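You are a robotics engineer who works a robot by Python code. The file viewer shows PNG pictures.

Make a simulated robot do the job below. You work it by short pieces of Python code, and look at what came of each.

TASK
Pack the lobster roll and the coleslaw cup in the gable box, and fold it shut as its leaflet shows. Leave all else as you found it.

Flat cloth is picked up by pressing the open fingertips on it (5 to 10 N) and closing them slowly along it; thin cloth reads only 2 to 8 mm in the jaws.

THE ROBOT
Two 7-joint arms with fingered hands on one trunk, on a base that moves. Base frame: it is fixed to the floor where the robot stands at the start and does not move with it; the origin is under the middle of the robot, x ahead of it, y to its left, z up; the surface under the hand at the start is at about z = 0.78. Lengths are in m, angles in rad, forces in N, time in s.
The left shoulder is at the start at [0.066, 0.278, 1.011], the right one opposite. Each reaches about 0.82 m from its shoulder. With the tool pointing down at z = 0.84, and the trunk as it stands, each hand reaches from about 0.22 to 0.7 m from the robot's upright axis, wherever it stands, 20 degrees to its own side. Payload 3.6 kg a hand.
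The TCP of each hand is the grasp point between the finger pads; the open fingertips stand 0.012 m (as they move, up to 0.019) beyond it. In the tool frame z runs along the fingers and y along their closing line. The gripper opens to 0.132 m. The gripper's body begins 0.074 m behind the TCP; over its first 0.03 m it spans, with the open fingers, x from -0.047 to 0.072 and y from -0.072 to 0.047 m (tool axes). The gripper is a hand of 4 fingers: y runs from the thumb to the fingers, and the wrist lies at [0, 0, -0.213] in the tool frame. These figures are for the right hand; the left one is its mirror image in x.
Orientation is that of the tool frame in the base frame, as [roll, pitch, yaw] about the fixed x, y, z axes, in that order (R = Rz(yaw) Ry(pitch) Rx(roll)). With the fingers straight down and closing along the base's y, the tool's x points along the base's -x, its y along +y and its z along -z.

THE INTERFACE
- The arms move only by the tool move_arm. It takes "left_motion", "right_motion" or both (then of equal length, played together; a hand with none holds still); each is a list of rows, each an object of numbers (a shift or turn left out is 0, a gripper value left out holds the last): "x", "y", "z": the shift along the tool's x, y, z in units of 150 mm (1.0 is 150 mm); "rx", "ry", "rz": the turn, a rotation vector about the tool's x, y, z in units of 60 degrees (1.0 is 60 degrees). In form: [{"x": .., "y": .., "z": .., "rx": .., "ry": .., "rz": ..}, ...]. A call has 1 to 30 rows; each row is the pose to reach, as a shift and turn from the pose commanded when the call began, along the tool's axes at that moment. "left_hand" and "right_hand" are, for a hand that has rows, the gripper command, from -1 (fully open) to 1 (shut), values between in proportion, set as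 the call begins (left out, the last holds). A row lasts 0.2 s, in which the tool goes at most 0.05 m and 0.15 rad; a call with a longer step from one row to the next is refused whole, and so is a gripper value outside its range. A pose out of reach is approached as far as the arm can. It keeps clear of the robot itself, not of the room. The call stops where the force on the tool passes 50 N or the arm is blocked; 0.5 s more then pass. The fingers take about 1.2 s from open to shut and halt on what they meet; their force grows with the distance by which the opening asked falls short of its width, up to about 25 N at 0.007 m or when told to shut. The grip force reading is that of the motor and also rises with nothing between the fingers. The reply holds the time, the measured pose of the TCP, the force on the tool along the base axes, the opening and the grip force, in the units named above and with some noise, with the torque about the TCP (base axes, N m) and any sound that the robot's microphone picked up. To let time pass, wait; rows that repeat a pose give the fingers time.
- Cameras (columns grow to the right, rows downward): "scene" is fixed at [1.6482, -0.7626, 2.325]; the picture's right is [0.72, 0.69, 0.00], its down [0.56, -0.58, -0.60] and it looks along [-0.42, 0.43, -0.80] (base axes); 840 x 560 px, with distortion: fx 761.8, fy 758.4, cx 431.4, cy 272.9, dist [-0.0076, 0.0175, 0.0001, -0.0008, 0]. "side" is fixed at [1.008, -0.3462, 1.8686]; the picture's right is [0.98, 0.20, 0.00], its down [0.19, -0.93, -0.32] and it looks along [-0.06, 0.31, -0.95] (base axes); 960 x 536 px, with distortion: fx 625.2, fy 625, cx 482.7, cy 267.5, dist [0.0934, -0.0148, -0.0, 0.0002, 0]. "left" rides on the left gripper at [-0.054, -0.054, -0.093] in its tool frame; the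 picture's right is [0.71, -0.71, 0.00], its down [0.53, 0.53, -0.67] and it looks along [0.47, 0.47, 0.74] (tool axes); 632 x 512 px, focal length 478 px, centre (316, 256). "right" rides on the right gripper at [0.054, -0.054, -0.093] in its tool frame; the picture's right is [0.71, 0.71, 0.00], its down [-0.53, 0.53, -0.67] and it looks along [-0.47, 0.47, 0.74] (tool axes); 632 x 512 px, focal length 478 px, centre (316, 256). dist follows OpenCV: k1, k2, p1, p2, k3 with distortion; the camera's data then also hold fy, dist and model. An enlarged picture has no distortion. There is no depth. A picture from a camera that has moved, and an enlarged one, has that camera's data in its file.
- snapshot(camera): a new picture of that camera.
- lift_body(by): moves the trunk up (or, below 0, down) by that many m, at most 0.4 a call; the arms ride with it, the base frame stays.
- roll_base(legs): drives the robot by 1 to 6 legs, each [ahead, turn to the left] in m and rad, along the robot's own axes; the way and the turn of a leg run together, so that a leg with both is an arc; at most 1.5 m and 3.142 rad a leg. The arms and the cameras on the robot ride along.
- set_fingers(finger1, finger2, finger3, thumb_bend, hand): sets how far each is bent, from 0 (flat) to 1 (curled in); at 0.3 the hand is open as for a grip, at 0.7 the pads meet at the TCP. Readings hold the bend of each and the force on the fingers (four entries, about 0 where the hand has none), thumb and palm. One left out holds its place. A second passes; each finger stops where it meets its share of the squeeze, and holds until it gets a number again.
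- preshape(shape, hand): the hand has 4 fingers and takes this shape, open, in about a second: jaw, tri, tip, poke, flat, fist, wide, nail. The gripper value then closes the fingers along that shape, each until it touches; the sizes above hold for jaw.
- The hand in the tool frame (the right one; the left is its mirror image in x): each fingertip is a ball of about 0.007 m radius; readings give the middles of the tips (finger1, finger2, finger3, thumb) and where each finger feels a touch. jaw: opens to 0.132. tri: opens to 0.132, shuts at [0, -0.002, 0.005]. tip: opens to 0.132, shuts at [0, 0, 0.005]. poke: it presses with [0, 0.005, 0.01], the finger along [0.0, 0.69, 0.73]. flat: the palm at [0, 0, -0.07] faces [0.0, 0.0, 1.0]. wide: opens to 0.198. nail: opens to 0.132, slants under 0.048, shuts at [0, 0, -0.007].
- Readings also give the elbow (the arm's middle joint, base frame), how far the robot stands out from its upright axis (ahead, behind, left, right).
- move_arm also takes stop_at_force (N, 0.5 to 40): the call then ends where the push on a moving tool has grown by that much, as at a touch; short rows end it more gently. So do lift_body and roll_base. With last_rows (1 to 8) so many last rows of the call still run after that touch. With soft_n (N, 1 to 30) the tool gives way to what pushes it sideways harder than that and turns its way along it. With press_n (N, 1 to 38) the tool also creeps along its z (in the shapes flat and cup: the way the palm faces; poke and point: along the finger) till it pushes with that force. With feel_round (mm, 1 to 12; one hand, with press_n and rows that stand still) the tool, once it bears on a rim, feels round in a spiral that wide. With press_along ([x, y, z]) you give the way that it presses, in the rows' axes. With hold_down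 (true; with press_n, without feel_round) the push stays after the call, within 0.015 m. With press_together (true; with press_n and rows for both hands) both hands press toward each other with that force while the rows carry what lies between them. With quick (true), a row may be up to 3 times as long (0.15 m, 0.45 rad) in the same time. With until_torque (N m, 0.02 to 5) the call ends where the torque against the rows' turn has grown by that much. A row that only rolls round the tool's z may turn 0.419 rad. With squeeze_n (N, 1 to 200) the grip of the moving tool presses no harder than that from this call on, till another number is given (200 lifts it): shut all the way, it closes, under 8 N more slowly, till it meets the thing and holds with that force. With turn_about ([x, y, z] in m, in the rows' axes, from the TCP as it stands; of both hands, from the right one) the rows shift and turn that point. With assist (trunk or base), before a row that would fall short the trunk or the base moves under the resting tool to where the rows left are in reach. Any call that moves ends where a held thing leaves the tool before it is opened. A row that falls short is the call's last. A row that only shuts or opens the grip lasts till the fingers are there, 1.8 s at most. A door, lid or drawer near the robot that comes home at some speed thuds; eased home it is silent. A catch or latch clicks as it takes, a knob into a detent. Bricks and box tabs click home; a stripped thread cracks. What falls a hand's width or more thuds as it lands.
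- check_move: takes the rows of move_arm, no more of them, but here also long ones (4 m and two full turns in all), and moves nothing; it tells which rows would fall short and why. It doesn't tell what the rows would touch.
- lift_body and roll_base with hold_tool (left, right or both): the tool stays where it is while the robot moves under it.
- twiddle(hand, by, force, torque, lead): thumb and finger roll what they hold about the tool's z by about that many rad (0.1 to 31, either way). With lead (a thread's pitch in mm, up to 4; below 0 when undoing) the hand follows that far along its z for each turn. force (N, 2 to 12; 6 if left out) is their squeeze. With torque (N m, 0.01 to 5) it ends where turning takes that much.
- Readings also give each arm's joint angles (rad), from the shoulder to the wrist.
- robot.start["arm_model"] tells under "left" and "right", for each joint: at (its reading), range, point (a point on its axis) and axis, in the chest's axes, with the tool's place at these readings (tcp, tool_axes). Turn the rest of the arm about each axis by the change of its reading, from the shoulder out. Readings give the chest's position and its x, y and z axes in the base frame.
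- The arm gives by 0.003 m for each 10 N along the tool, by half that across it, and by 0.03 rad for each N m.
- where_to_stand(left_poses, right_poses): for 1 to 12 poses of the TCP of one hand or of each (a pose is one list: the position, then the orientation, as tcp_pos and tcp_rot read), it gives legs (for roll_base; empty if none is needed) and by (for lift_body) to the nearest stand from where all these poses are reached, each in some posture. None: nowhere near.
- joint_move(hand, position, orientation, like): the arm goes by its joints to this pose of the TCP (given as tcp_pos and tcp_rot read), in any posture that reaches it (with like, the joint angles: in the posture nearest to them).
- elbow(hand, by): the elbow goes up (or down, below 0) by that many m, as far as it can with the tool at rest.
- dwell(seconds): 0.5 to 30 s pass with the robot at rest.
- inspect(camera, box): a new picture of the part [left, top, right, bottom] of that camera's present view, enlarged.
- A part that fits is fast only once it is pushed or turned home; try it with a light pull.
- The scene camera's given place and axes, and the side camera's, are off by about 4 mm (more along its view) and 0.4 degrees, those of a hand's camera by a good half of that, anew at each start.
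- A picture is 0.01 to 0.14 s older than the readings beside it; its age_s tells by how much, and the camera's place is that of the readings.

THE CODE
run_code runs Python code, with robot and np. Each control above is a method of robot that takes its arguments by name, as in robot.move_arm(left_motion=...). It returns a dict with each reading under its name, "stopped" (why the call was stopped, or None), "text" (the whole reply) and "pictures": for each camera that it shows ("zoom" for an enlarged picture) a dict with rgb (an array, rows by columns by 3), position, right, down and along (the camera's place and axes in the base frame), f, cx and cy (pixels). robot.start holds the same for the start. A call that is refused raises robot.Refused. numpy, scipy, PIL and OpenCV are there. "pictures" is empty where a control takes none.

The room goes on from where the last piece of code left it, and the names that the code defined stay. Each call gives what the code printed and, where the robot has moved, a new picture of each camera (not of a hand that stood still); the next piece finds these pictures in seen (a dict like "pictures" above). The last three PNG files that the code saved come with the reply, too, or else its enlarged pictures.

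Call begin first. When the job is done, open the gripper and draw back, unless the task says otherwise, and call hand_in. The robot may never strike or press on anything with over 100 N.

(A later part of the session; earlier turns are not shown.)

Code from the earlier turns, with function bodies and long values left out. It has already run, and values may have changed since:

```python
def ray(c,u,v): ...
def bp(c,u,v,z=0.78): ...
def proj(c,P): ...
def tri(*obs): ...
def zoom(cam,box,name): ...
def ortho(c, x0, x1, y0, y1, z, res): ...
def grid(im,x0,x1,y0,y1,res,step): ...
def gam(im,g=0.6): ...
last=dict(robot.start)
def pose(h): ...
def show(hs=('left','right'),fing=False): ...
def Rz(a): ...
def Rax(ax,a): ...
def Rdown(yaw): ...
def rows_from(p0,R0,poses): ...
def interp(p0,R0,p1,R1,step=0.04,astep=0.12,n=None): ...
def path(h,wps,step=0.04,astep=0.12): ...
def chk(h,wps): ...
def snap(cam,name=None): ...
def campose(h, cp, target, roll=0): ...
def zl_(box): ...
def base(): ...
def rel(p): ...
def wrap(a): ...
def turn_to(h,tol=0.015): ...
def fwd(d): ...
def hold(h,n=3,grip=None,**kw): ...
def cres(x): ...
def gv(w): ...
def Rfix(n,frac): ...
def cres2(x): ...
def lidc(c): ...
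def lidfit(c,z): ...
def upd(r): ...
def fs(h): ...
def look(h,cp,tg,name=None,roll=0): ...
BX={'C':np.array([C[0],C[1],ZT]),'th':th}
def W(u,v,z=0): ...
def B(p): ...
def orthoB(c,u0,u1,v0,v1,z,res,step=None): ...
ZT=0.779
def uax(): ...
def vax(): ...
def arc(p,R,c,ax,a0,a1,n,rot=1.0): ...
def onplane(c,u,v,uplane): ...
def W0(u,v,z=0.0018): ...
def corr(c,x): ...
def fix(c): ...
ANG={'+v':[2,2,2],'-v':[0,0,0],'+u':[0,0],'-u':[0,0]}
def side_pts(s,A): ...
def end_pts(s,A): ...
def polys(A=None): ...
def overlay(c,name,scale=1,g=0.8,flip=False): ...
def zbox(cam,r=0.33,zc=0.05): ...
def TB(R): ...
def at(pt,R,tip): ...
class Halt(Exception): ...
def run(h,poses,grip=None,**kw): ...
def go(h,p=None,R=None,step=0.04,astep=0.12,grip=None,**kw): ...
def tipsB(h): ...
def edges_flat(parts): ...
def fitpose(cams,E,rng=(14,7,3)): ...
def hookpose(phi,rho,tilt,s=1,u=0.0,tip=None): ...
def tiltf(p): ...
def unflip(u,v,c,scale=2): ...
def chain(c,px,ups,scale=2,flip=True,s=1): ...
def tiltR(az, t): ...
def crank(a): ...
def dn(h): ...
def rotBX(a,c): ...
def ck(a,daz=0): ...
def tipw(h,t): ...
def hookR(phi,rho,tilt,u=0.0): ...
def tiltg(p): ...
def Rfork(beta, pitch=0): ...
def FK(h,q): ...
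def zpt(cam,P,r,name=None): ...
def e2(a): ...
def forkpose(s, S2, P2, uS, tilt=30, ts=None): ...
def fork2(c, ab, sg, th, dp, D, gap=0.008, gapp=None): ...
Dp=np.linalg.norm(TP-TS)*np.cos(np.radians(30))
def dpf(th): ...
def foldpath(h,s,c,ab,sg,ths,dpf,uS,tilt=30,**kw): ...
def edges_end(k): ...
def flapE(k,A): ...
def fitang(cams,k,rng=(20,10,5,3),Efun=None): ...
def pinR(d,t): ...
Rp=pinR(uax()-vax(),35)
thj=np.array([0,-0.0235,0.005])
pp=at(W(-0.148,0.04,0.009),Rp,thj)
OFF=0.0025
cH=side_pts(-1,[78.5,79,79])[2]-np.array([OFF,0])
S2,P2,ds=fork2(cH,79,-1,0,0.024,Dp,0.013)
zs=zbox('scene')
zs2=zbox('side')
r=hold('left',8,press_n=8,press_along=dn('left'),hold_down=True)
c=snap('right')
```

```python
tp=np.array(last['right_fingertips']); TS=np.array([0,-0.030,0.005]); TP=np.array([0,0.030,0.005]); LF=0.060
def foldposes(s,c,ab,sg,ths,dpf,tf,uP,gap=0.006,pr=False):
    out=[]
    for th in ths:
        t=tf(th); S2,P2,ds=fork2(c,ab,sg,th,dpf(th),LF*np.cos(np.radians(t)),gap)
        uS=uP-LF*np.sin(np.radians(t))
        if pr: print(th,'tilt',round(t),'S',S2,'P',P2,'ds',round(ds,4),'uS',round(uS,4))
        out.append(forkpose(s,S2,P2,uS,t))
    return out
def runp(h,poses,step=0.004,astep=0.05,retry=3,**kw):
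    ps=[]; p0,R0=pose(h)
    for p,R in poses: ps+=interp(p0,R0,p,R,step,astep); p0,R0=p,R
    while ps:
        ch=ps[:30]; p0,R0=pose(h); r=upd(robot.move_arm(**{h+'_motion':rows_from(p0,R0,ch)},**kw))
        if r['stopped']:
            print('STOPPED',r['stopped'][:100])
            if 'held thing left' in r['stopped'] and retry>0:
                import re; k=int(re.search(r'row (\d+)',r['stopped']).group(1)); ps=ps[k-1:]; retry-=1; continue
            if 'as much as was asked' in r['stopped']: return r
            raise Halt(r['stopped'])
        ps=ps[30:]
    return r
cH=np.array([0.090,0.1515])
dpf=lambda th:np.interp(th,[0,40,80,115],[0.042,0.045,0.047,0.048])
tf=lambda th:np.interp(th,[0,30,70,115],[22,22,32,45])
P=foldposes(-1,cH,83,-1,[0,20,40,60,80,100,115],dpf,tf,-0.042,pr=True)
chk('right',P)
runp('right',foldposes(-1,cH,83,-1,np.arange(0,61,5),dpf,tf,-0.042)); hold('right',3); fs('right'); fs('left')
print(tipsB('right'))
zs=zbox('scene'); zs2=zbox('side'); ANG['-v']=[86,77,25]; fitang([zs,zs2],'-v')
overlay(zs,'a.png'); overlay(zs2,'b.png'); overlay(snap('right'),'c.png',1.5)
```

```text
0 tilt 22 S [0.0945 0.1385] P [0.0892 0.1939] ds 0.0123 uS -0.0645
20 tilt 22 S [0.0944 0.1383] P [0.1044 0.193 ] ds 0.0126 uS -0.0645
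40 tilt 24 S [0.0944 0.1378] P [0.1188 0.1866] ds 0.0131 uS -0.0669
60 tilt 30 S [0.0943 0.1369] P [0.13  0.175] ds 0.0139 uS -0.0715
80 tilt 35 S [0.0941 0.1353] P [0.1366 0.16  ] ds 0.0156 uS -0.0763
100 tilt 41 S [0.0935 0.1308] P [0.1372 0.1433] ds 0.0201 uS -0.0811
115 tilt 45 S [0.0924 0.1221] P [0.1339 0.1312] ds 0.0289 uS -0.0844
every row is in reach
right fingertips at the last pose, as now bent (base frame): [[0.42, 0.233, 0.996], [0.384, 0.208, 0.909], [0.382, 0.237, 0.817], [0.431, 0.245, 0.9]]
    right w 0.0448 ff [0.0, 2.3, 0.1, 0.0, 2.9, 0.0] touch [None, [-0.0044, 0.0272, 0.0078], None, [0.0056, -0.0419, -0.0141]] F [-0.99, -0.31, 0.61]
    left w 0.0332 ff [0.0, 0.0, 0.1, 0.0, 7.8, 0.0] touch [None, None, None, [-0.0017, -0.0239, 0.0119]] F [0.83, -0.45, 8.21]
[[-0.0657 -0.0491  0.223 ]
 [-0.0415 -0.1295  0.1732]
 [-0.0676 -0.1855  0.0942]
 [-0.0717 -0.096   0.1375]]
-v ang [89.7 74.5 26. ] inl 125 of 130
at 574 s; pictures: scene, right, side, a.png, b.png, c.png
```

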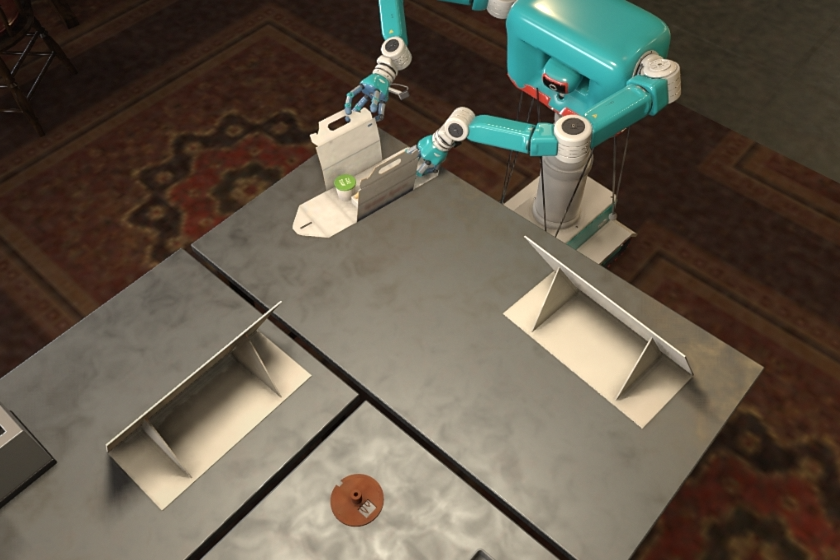

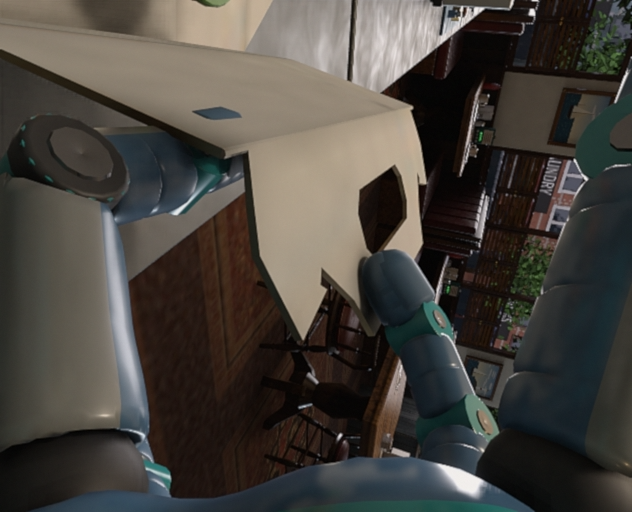

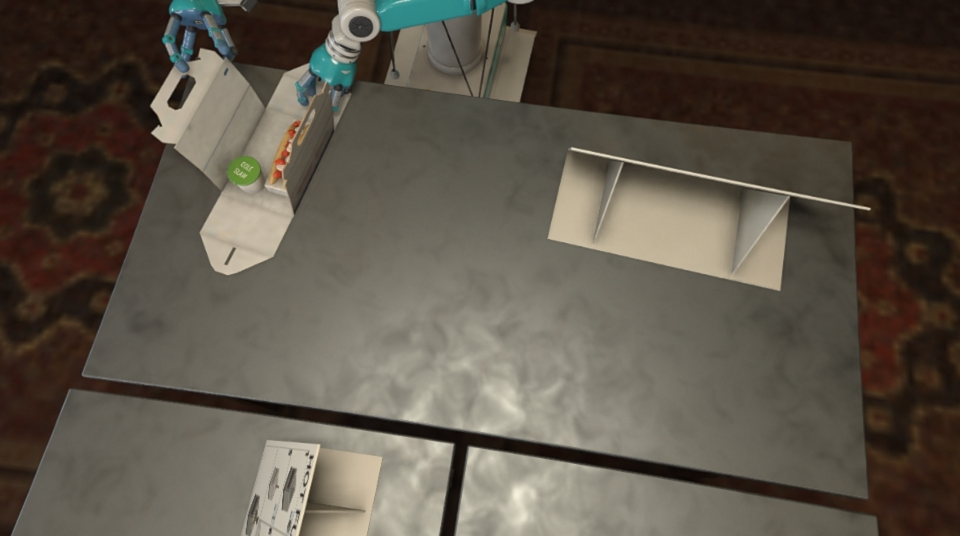

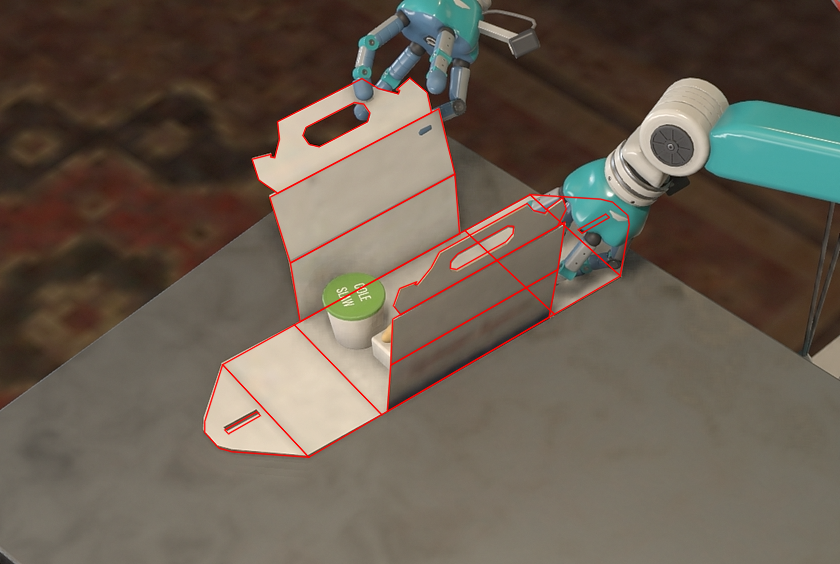

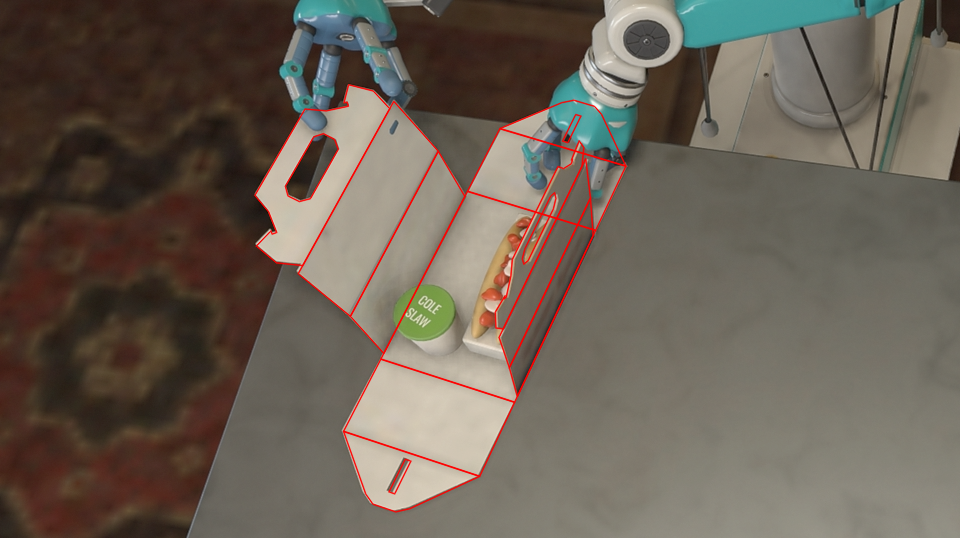

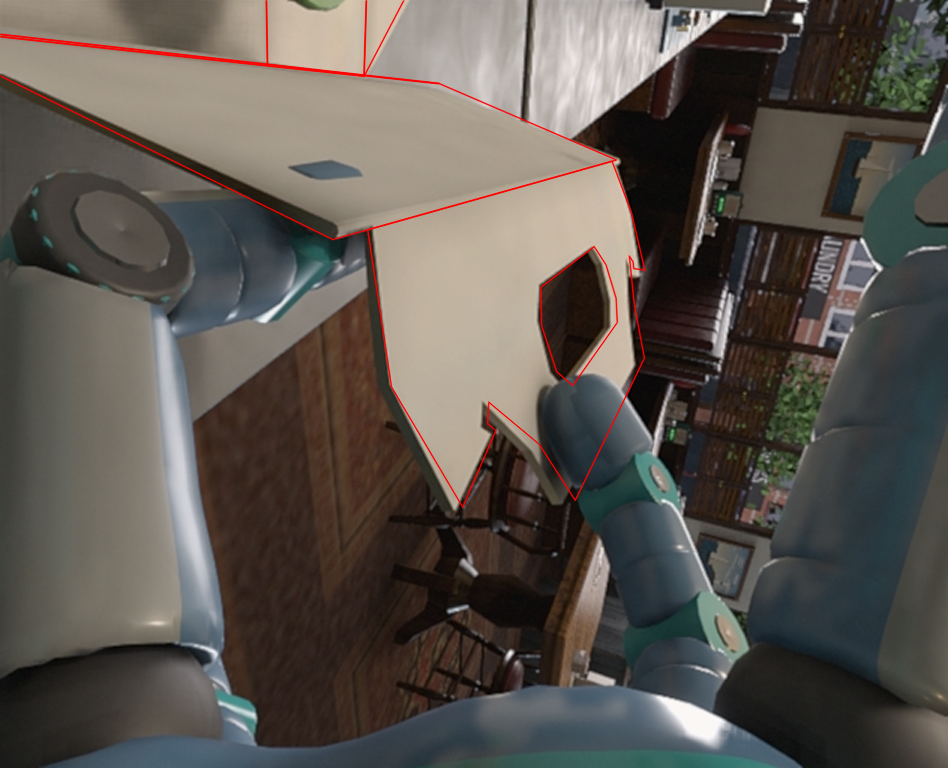

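```python
P=[]
for k,th in enumerate(np.arange(62,96,3)):
    f=min(1,(k+1)/6); P+=foldposes(-1,np.array([0.090-0.019*f,0.1512]),83+4*f,-1,[th],dpf,tf,-0.042)
runp('right',P); hold('right',3); fs('right'); fs('left')
print(tipsB('right'))
zs=zbox('scene'); zs2=zbox('side'); ANG['-v']=[97,83,-5]; fitang([zs,zs2],'-v')
overlay(zs,'a.png'); overlay(zs2,'b.png'); overlay(snap('right'),'c.png',1.5)
```

```text
right w 0.0455 ff [0.0, 1.8, 0.1, 0.1, 1.4, 0.0] touch [None, [-0.0037, 0.0285, 0.0116], None, [0.0039, -0.033, 0.0058]] F [-0.86, 0.07, 2.6]
    left w 0.0328 ff [0.0, 0.0, 0.0, 0.1, 8.1, 0.0] touch [None, None, None, [-0.0011, -0.0237, 0.0117]] F [0.86, -0.55, 7.93]
[[-0.0688 -0.0692  0.2312]
 [-0.0405 -0.1197  0.1509]
 [-0.0703 -0.1426  0.0584]
 [-0.0777 -0.0799  0.1351]]
-v ang [95.8 84.2 -7.1] inl 126 of 129
at 578 s; pictures: scene, right, side, a.png, b.png, c.png
```

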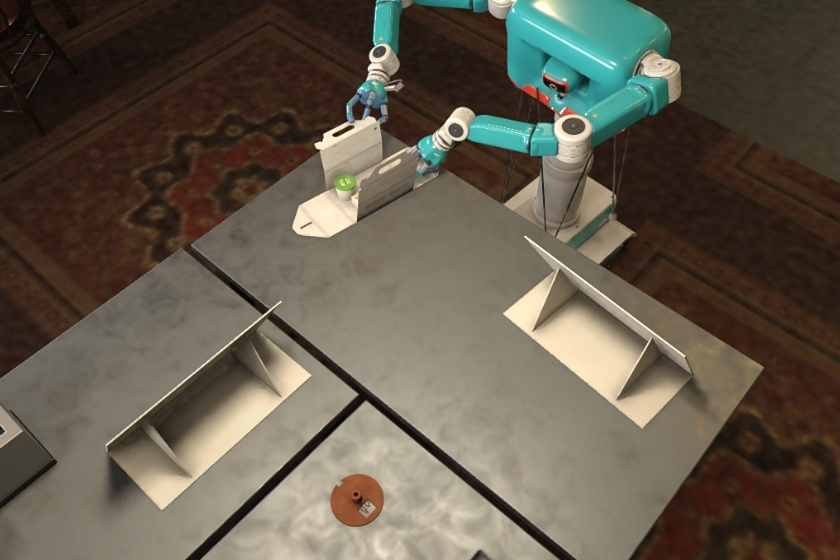

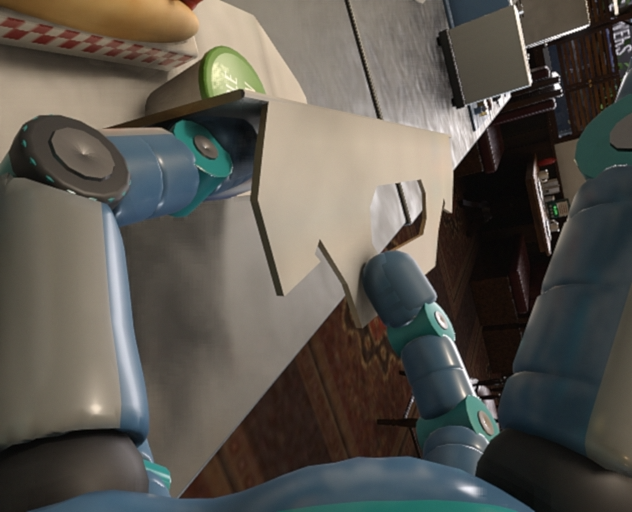

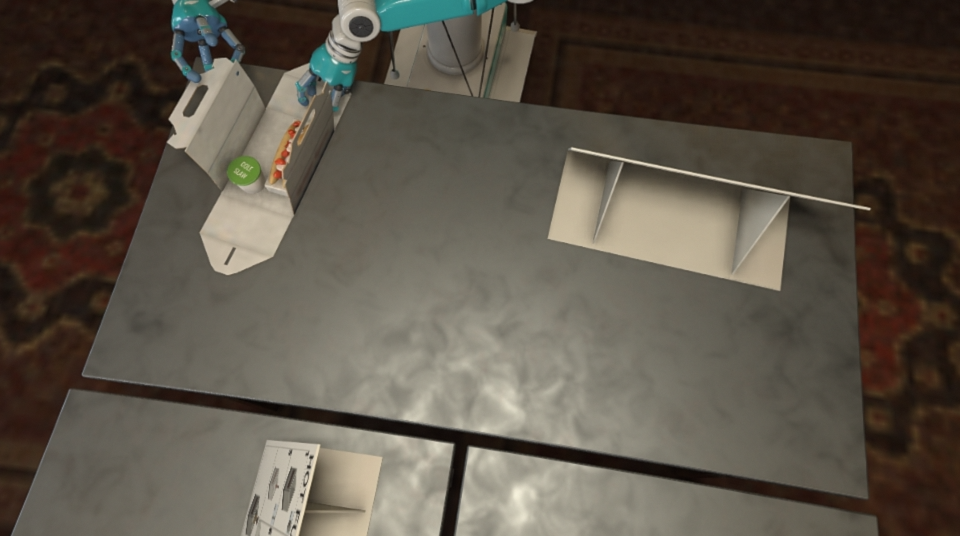

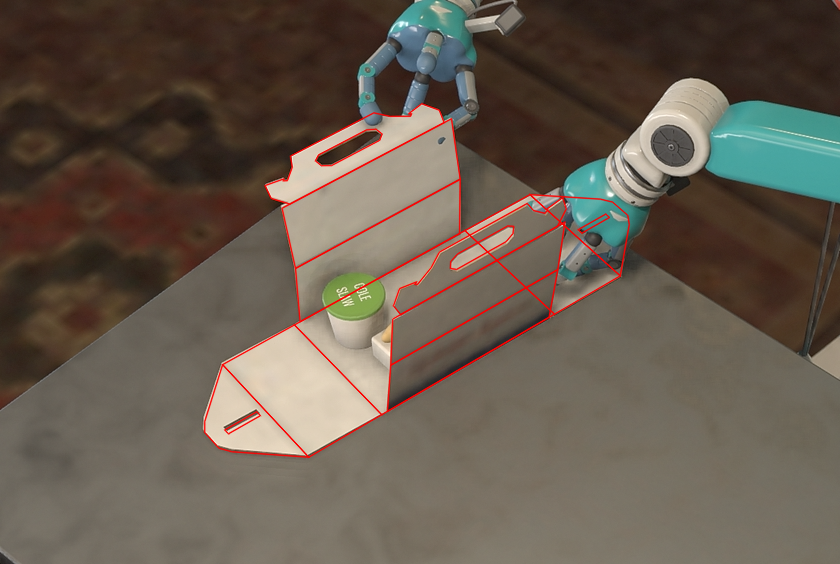

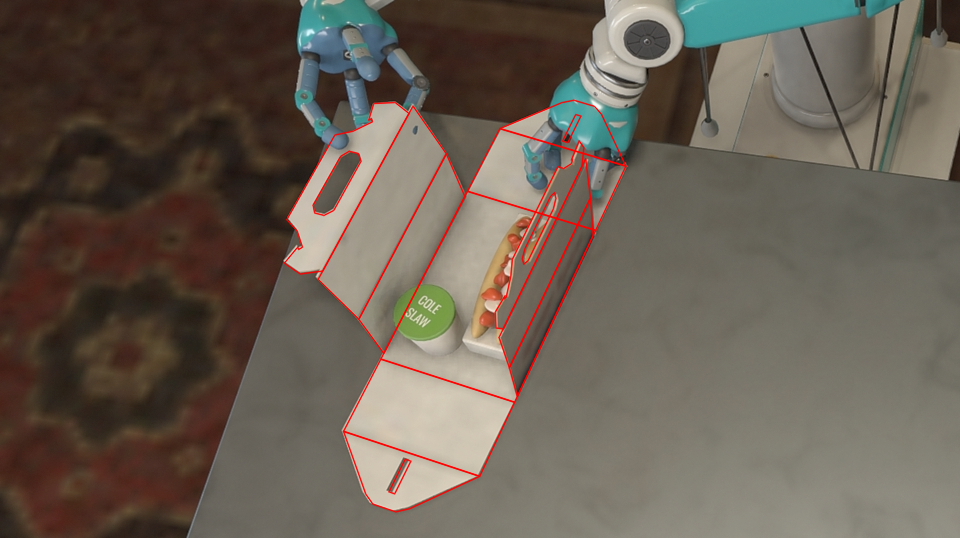

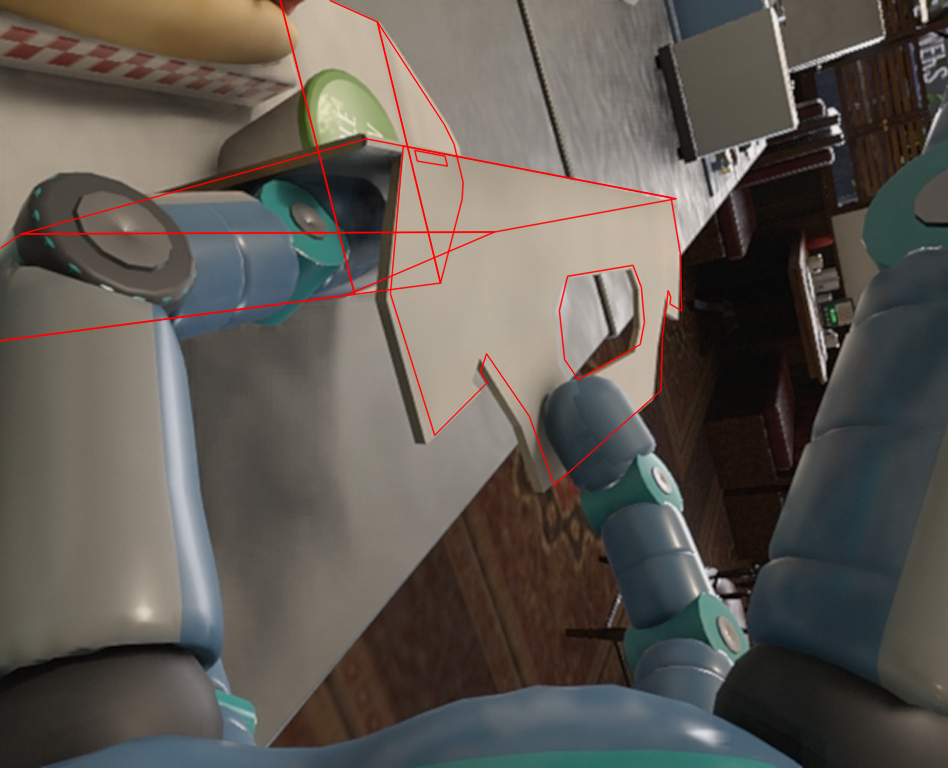

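```python
c2=np.array([0.071,0.1512])
runp('right',foldposes(-1,c2,87,-1,np.arange(97,116,3),dpf,tf,-0.042)); hold('right',5); fs('right')
print(tipsB('right'))
zs=zbox('scene'); zs2=zbox('side'); ANG['-v']=[95,85,-27]; fitang([zs,zs2],'-v')
overlay(zs2,'a.png')
# unwind
runp('right',foldposes(-1,c2,87,-1,np.arange(112,84,-3),dpf,tf,-0.042)); fs('right')
P=[]
for k in range(1,9):
    f=k/8; P+=foldposes(-1,c2+f*np.array([0.020,0]),87-5*f,-1,[85-15*f],dpf,tf,-0.042,gap=0.006+0.004*f)
runp('right',P); hold('right',3); fs('right'); print(tipsB('right'))
zs=zbox('scene'); zs2=zbox('side'); ANG['-v']=[82,81,0]; fitang([zs,zs2],'-v')
overlay(zs2,'b.png'); overlay(snap('right'),'c.png',1.5)
```

```text
right w 0.0476 ff [0.0, 1.5, 0.1, 0.1, 0.7, 0.1] touch [None, [-0.0041, 0.0303, 0.0127], None, [0.0036, -0.0317, 0.0118]] F [-0.89, -0.08, 1.74]
[[-0.0731 -0.0752  0.2174]
 [-0.0438 -0.1142  0.1331]
 [-0.075  -0.1299  0.0375]
 [-0.0863 -0.0734  0.1205]]
-v ang [ 96.4  87.1 -28. ] inl 125 of 129
    right w 0.0458 ff [0.1, 0.5, 0.0, 0.0, 0.3, 0.0] touch [None, [-0.0055, 0.0264, 0.009], None, None] F [-0.3, 0.1, 0.2]
    right w 0.0458 ff [0.1, 0.0, 0.1, 0.0, 0.1, 0.1] touch None F [0.2, -0.19, 0.0]
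[[-0.0664 -0.0546  0.2231]
 [-0.0424 -0.1331  0.1724]
 [-0.0682 -0.1904  0.093 ]
 [-0.0722 -0.0991  0.1375]]
-v ang [84.3 80.   1.4] inl 125 of 128
at 586 s; pictures: scene, right, side, a.png, b.png, c.png
```

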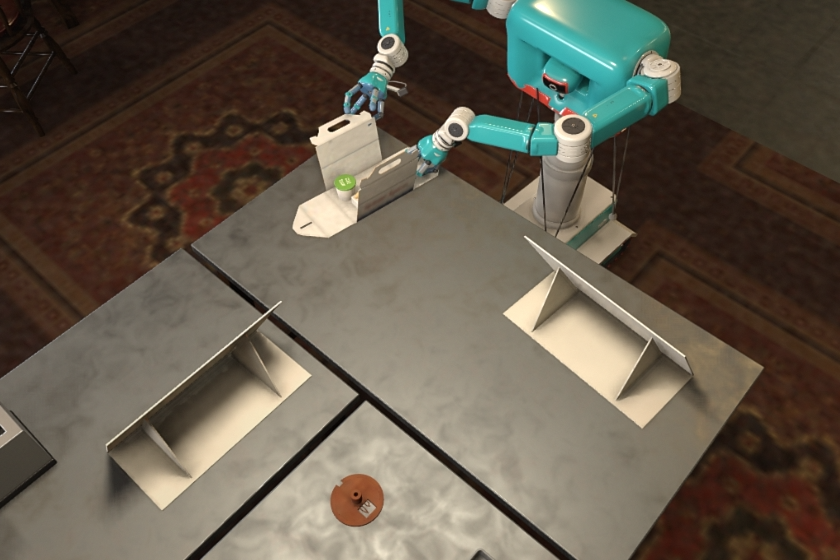

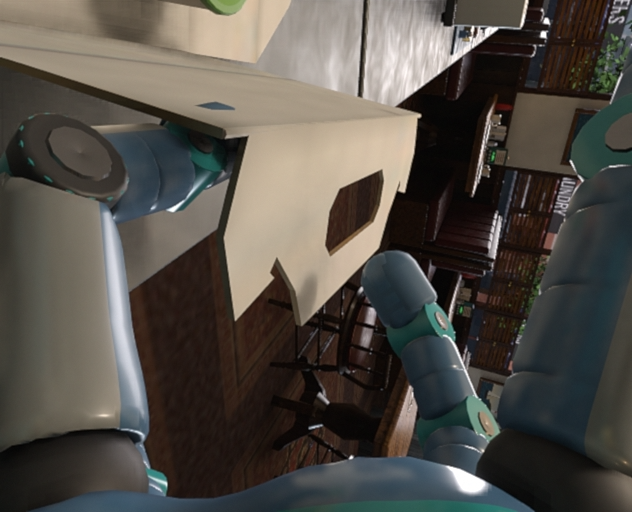

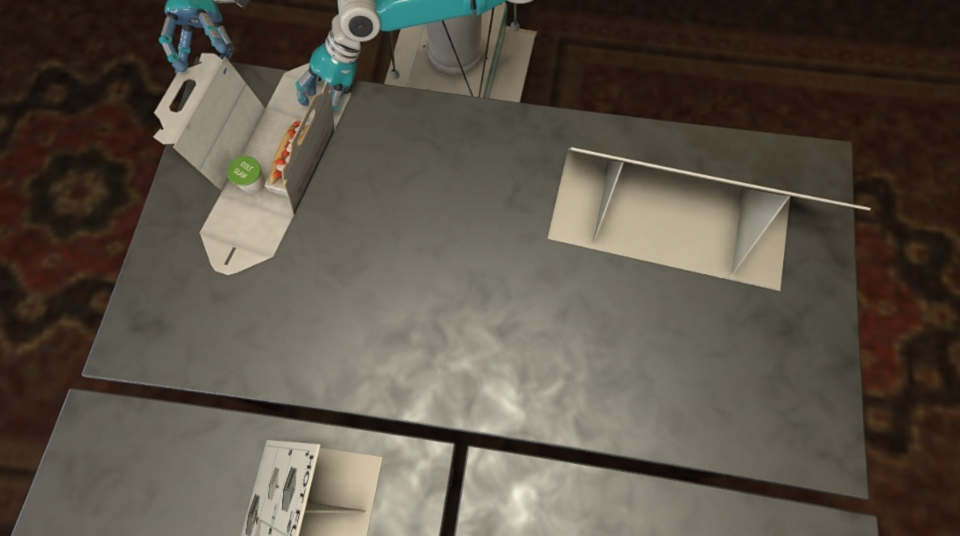

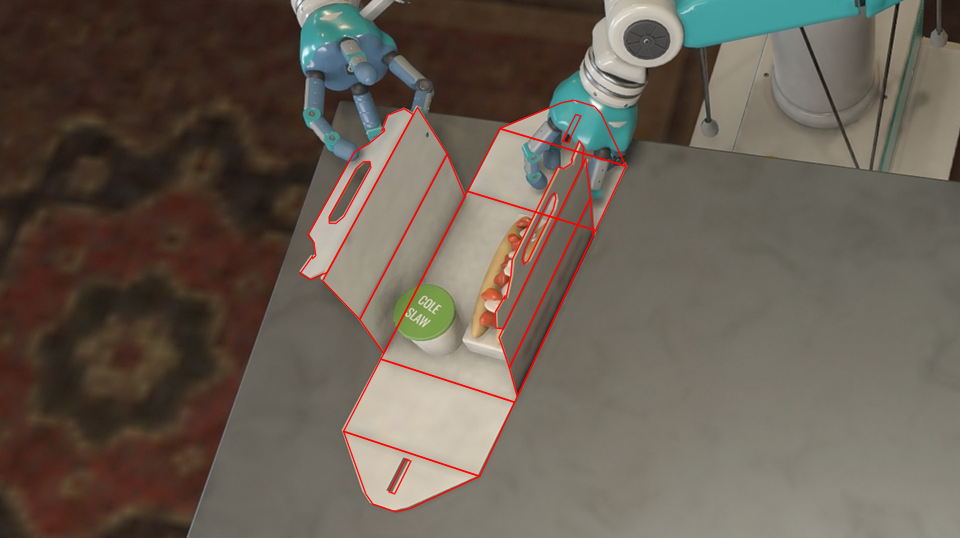

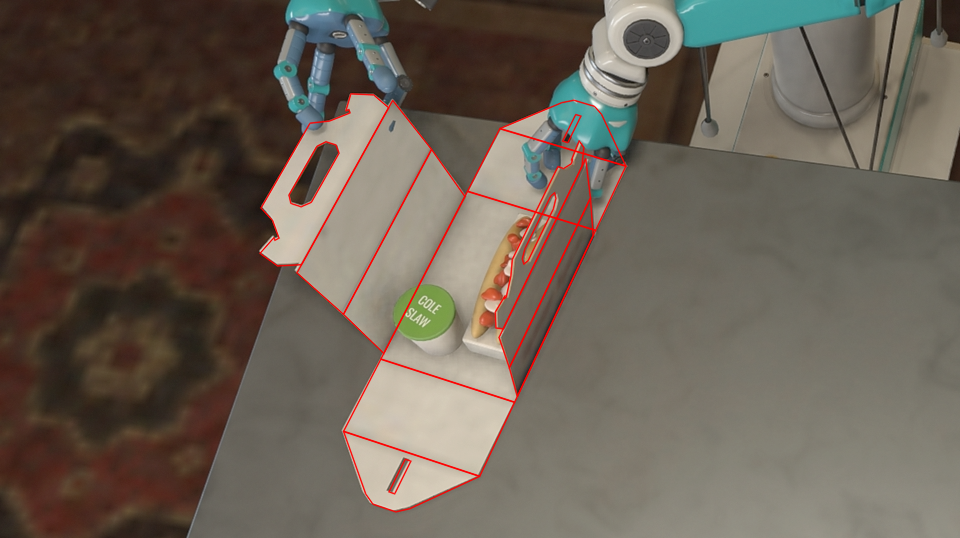

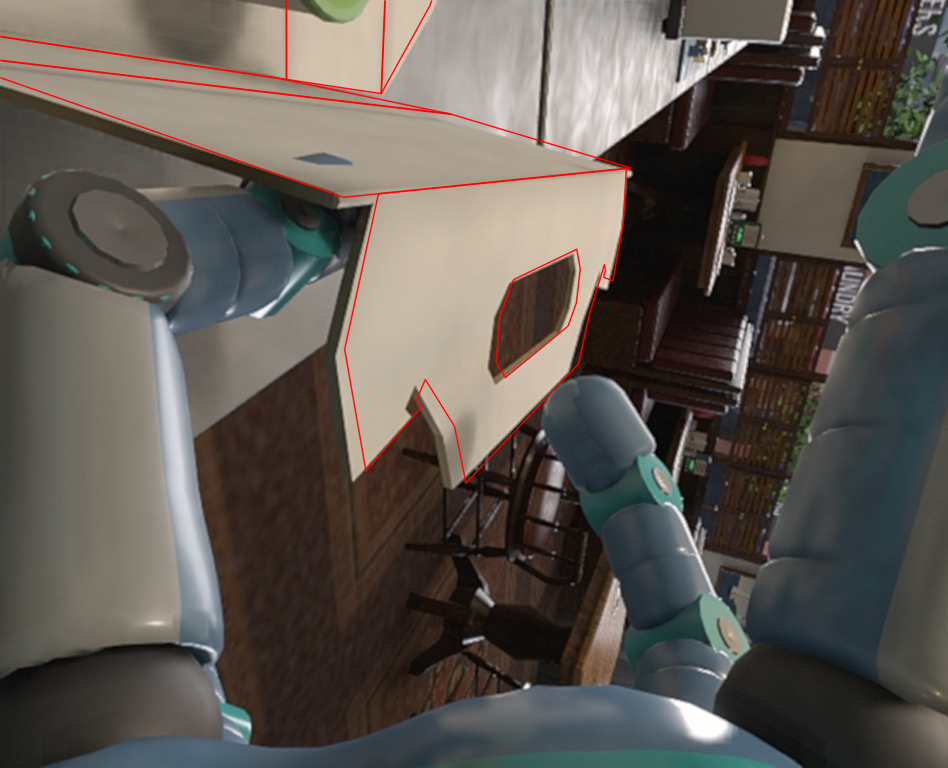

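```python
p,R=pose('right')
runp('right',[(p-vax()*0.008-[0,0,0.002],R),(p-vax()*0.010-uax()*0.075-[0,0,0.002],R)],step=0.008)
p,R=pose('right'); go('right',p-uax()*0.06-vax()*0.03+[0,0,0.03],R)
p,R=pose('left'); runp('left',[(p+[0,0,0.03]-uax()*0.01,R)],step=0.008)
go('left',W(-0.24,0.13,0.18),R)
upd(robot.preshape(shape='jaw',hand='right')); hold('right',4,grip=gv(0.033))
upd(robot.preshape(shape='tip',hand='left')); hold('left',5,grip=gv(0.046))
zs=zbox('scene'); zs2=zbox('side'); fitpose([zs,zs2],edges_end('+u')+edges_end('-u'),(7,3))
fitang([zs,zs2],'-v'); fitang([zs,zs2],'+v')
overlay(zs,'a.png'); overlay(zs2,'b.png'); show(fing=True)
```

```text
fit [ 0.5115  0.1519 -1.7033] d [-0.0001  0.0005 -0.0098] inl 156 of 156
-v ang [78.6 77.6 -4.7] inl 130 of 130
+v ang [77.1 80.2 80.7] inl 127 of 130
t 600.6 stopped None base [0.6816, 0.8729, -1.587] chest [0.6783, 0.8518, 1.0146]
  left p [0.6697, 0.3745, 0.9578] rot [2.527, -0.002, -0.908] F [0.1, -0.6, 0.1] w 0.0454 gf 0.1 elb [1.0468, 0.5132, 1.0939]
    bend [0.05, 0.56, 0.09, 0.57] ff [0.0, 0.0, 0.0, 0.1, 0.1, 0.0] tips [[-0.0958, 0.0005, -0.0106], [-0.0001, 0.0298, 0.0042], [0.0919, 0.0003, -0.0055], [-0.0001, -0.0286, 0.0047]] q [1.728, 0.775, -1.164, 1.824, -1.689, 1.157, -2.546]
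  right p [0.379, 0.3658, 0.962] rot [2.129, -0.775, -0.12] F [0.6, -0.6, -0.5] w 0.0337 gf 0.0 elb [0.1061, 0.7415, 1.1098]
    bend [0.6, 0.6, 0.6, 0.6] ff [0.0, 0.1, 0.1, 0.0, 0.0, 0.0] tips [[0.0227, 0.0, 0.0051], [-0.0009, 0.0233, 0.0049], [-0.0232, -0.0005, 0.0051], [0.0003, -0.0226, 0.0049]] q [1.442, 1.737, -1.36, 2.402, 0.468, -0.651, 2.306]
at 601 s; pictures: scene, right, left, side, a.png, b.png
```

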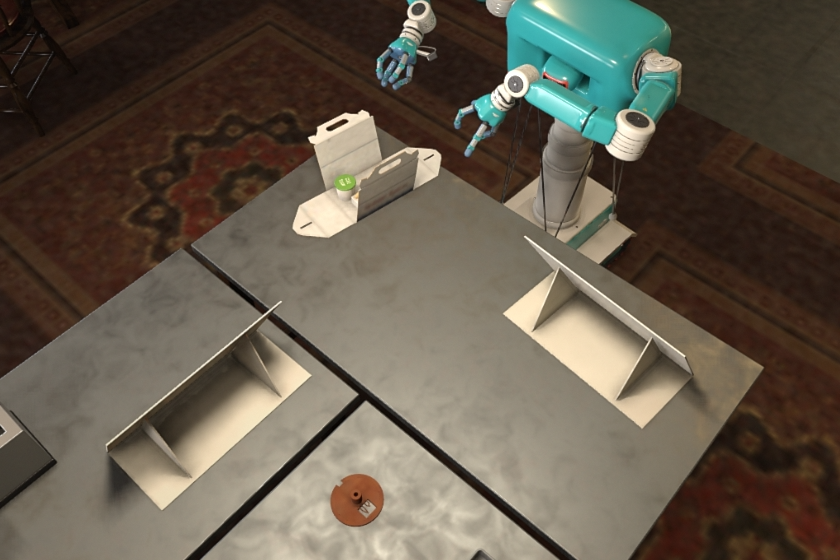

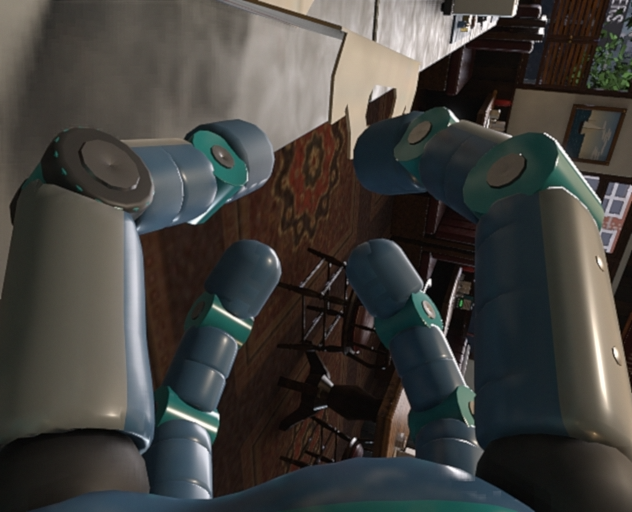

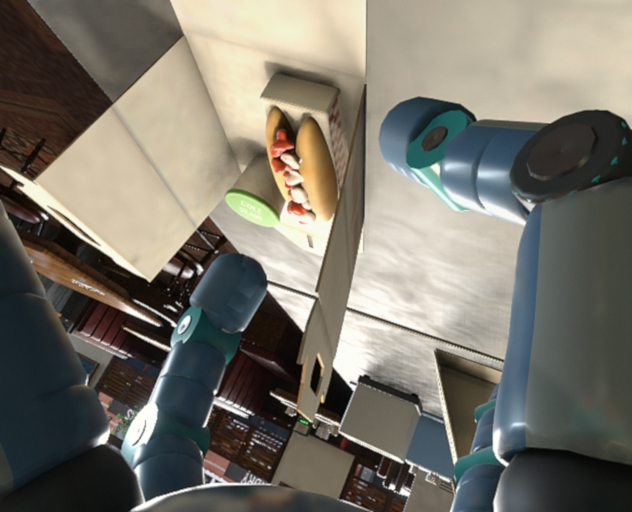

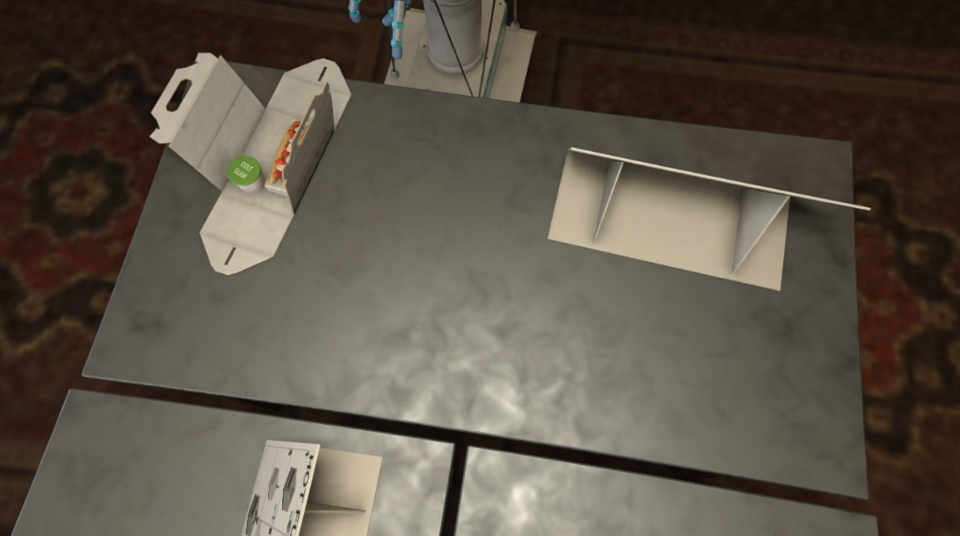

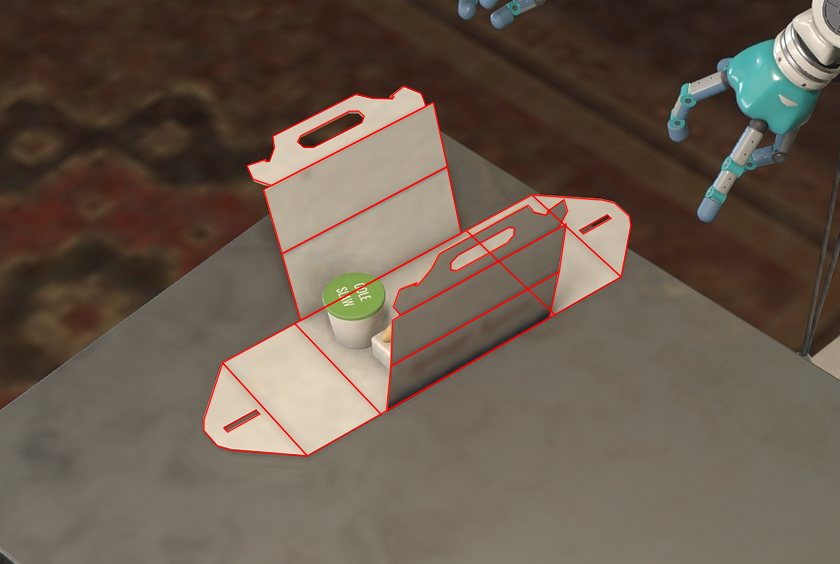

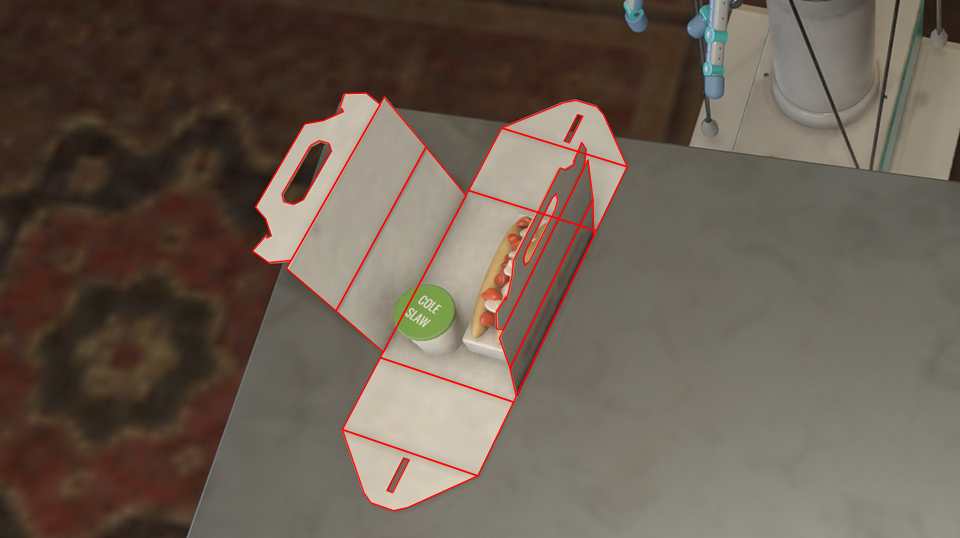

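```python
cH=side_pts(1,ANG['+v'])[2]+np.array([0.001,0.002]); print(cH)
S2,P2,ds=fork2(cH,80,-1,0,0.040,LF*np.cos(np.radians(22)),0.014); print(S2,P2,ds)
preL=forkpose(1,S2,P2,-0.135,22); insL=forkpose(1,S2,P2,-0.0645,22)
P=[forkpose(1,S2,P2,-0.19,22),preL,insL]+foldposes(1,np.array([0.085,0.151]),84,-1,[0,40],dpf,tf,-0.042)+foldposes(1,c2,87,-1,[80,115],dpf,tf,-0.042)
chk('left',P)
RpR=pinR(uax()+vax(),35); ppR=at(W(-0.148,-0.04,0.009),RpR,thj); print(ppR,W(-0.148,-0.04))
chk('right',[(ppR+[-0.06,0.08,0.14],RpR),(ppR,RpR)])
```

```text
[0.1027 0.1505]
[0.1151 0.1401] [0.0959 0.1923] 0.008070902223794064
every row is in reach
left fingertips at the last pose, as now bent (base frame): [[0.601, 0.213, 1.002], [0.633, 0.177, 0.913], [0.649, 0.204, 0.82], [0.599, 0.224, 0.901]]
[0.5014 0.2909 0.8056] [0.4914 0.3039 0.779 ]
every row is in reach
right fingertips at the last pose, as now bent (base frame): [[0.522, 0.302, 0.803], [0.515, 0.273, 0.817], [0.486, 0.274, 0.803], [0.493, 0.303, 0.79]]
at 601 s; pictures: scene, side
```

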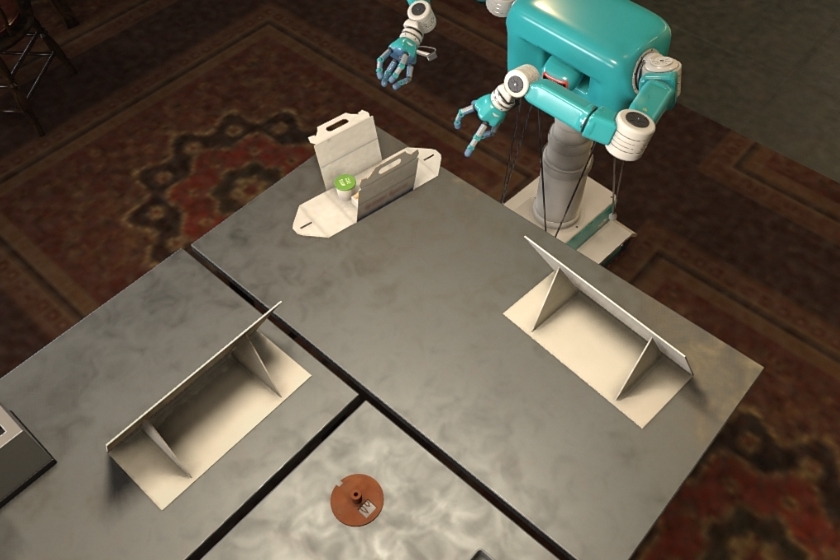

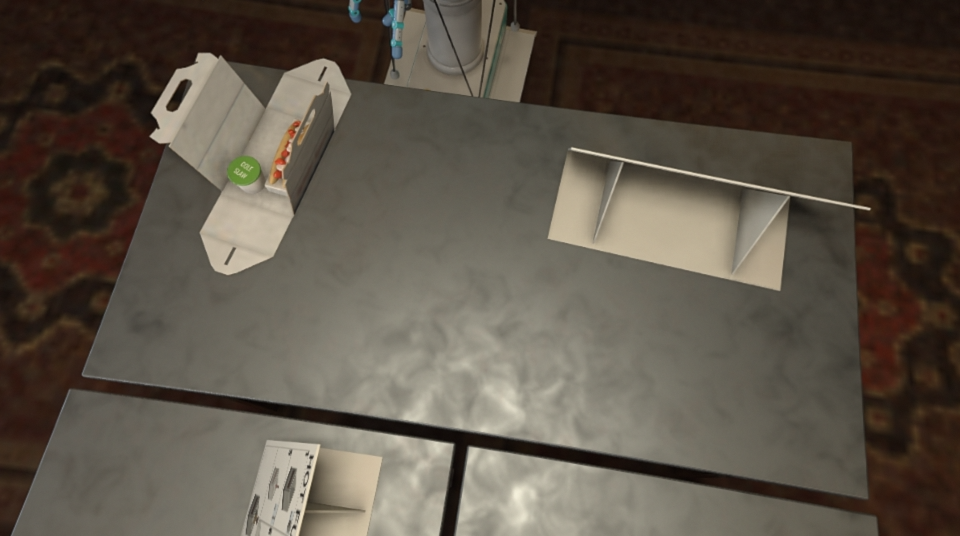

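```python
go('right',ppR+[-0.05,0.08,0.14],RpR)
go('right',ppR+[0,0,0.03],RpR,step=0.025)
go('right',ppR+[0,0,0.004],RpR,step=0.01)
r=hold('right',8,press_n=8,press_along=dn('right'),hold_down=True); print(r['stopped']); fs('right'); print(tipsB('right'))
go('left',*forkpose(1,S2,P2,-0.19,22))
go('left',*preL,step=0.015); print(tipsB('left'))
c=snap('left'); overlay(c,'a.png',1.5)
z2=zpt('side',W(-0.08,0.1,0.15),0.16); overlay(z2,'b.png')
```

```text
None
    right w 0.0334 ff [0.0, 0.1, 0.0, 0.0, 10.0, 0.0] touch [None, None, None, [-0.0001, -0.0211, 0.0127]] F [-1.0, 1.63, 6.18]
[[-0.1504 -0.0095  0.0215]
 [-0.1203 -0.0127  0.0351]
 [-0.1182 -0.0422  0.0213]
 [-0.1471 -0.0384  0.0101]]
off by 0.0041
[[-0.1372  0.0118  0.1339]
 [-0.1141  0.0942  0.1892]
 [-0.1342  0.1887  0.1984]
 [-0.1355  0.1128  0.1381]]
at 612 s; pictures: scene, right, left, side, a.png, b.png
```

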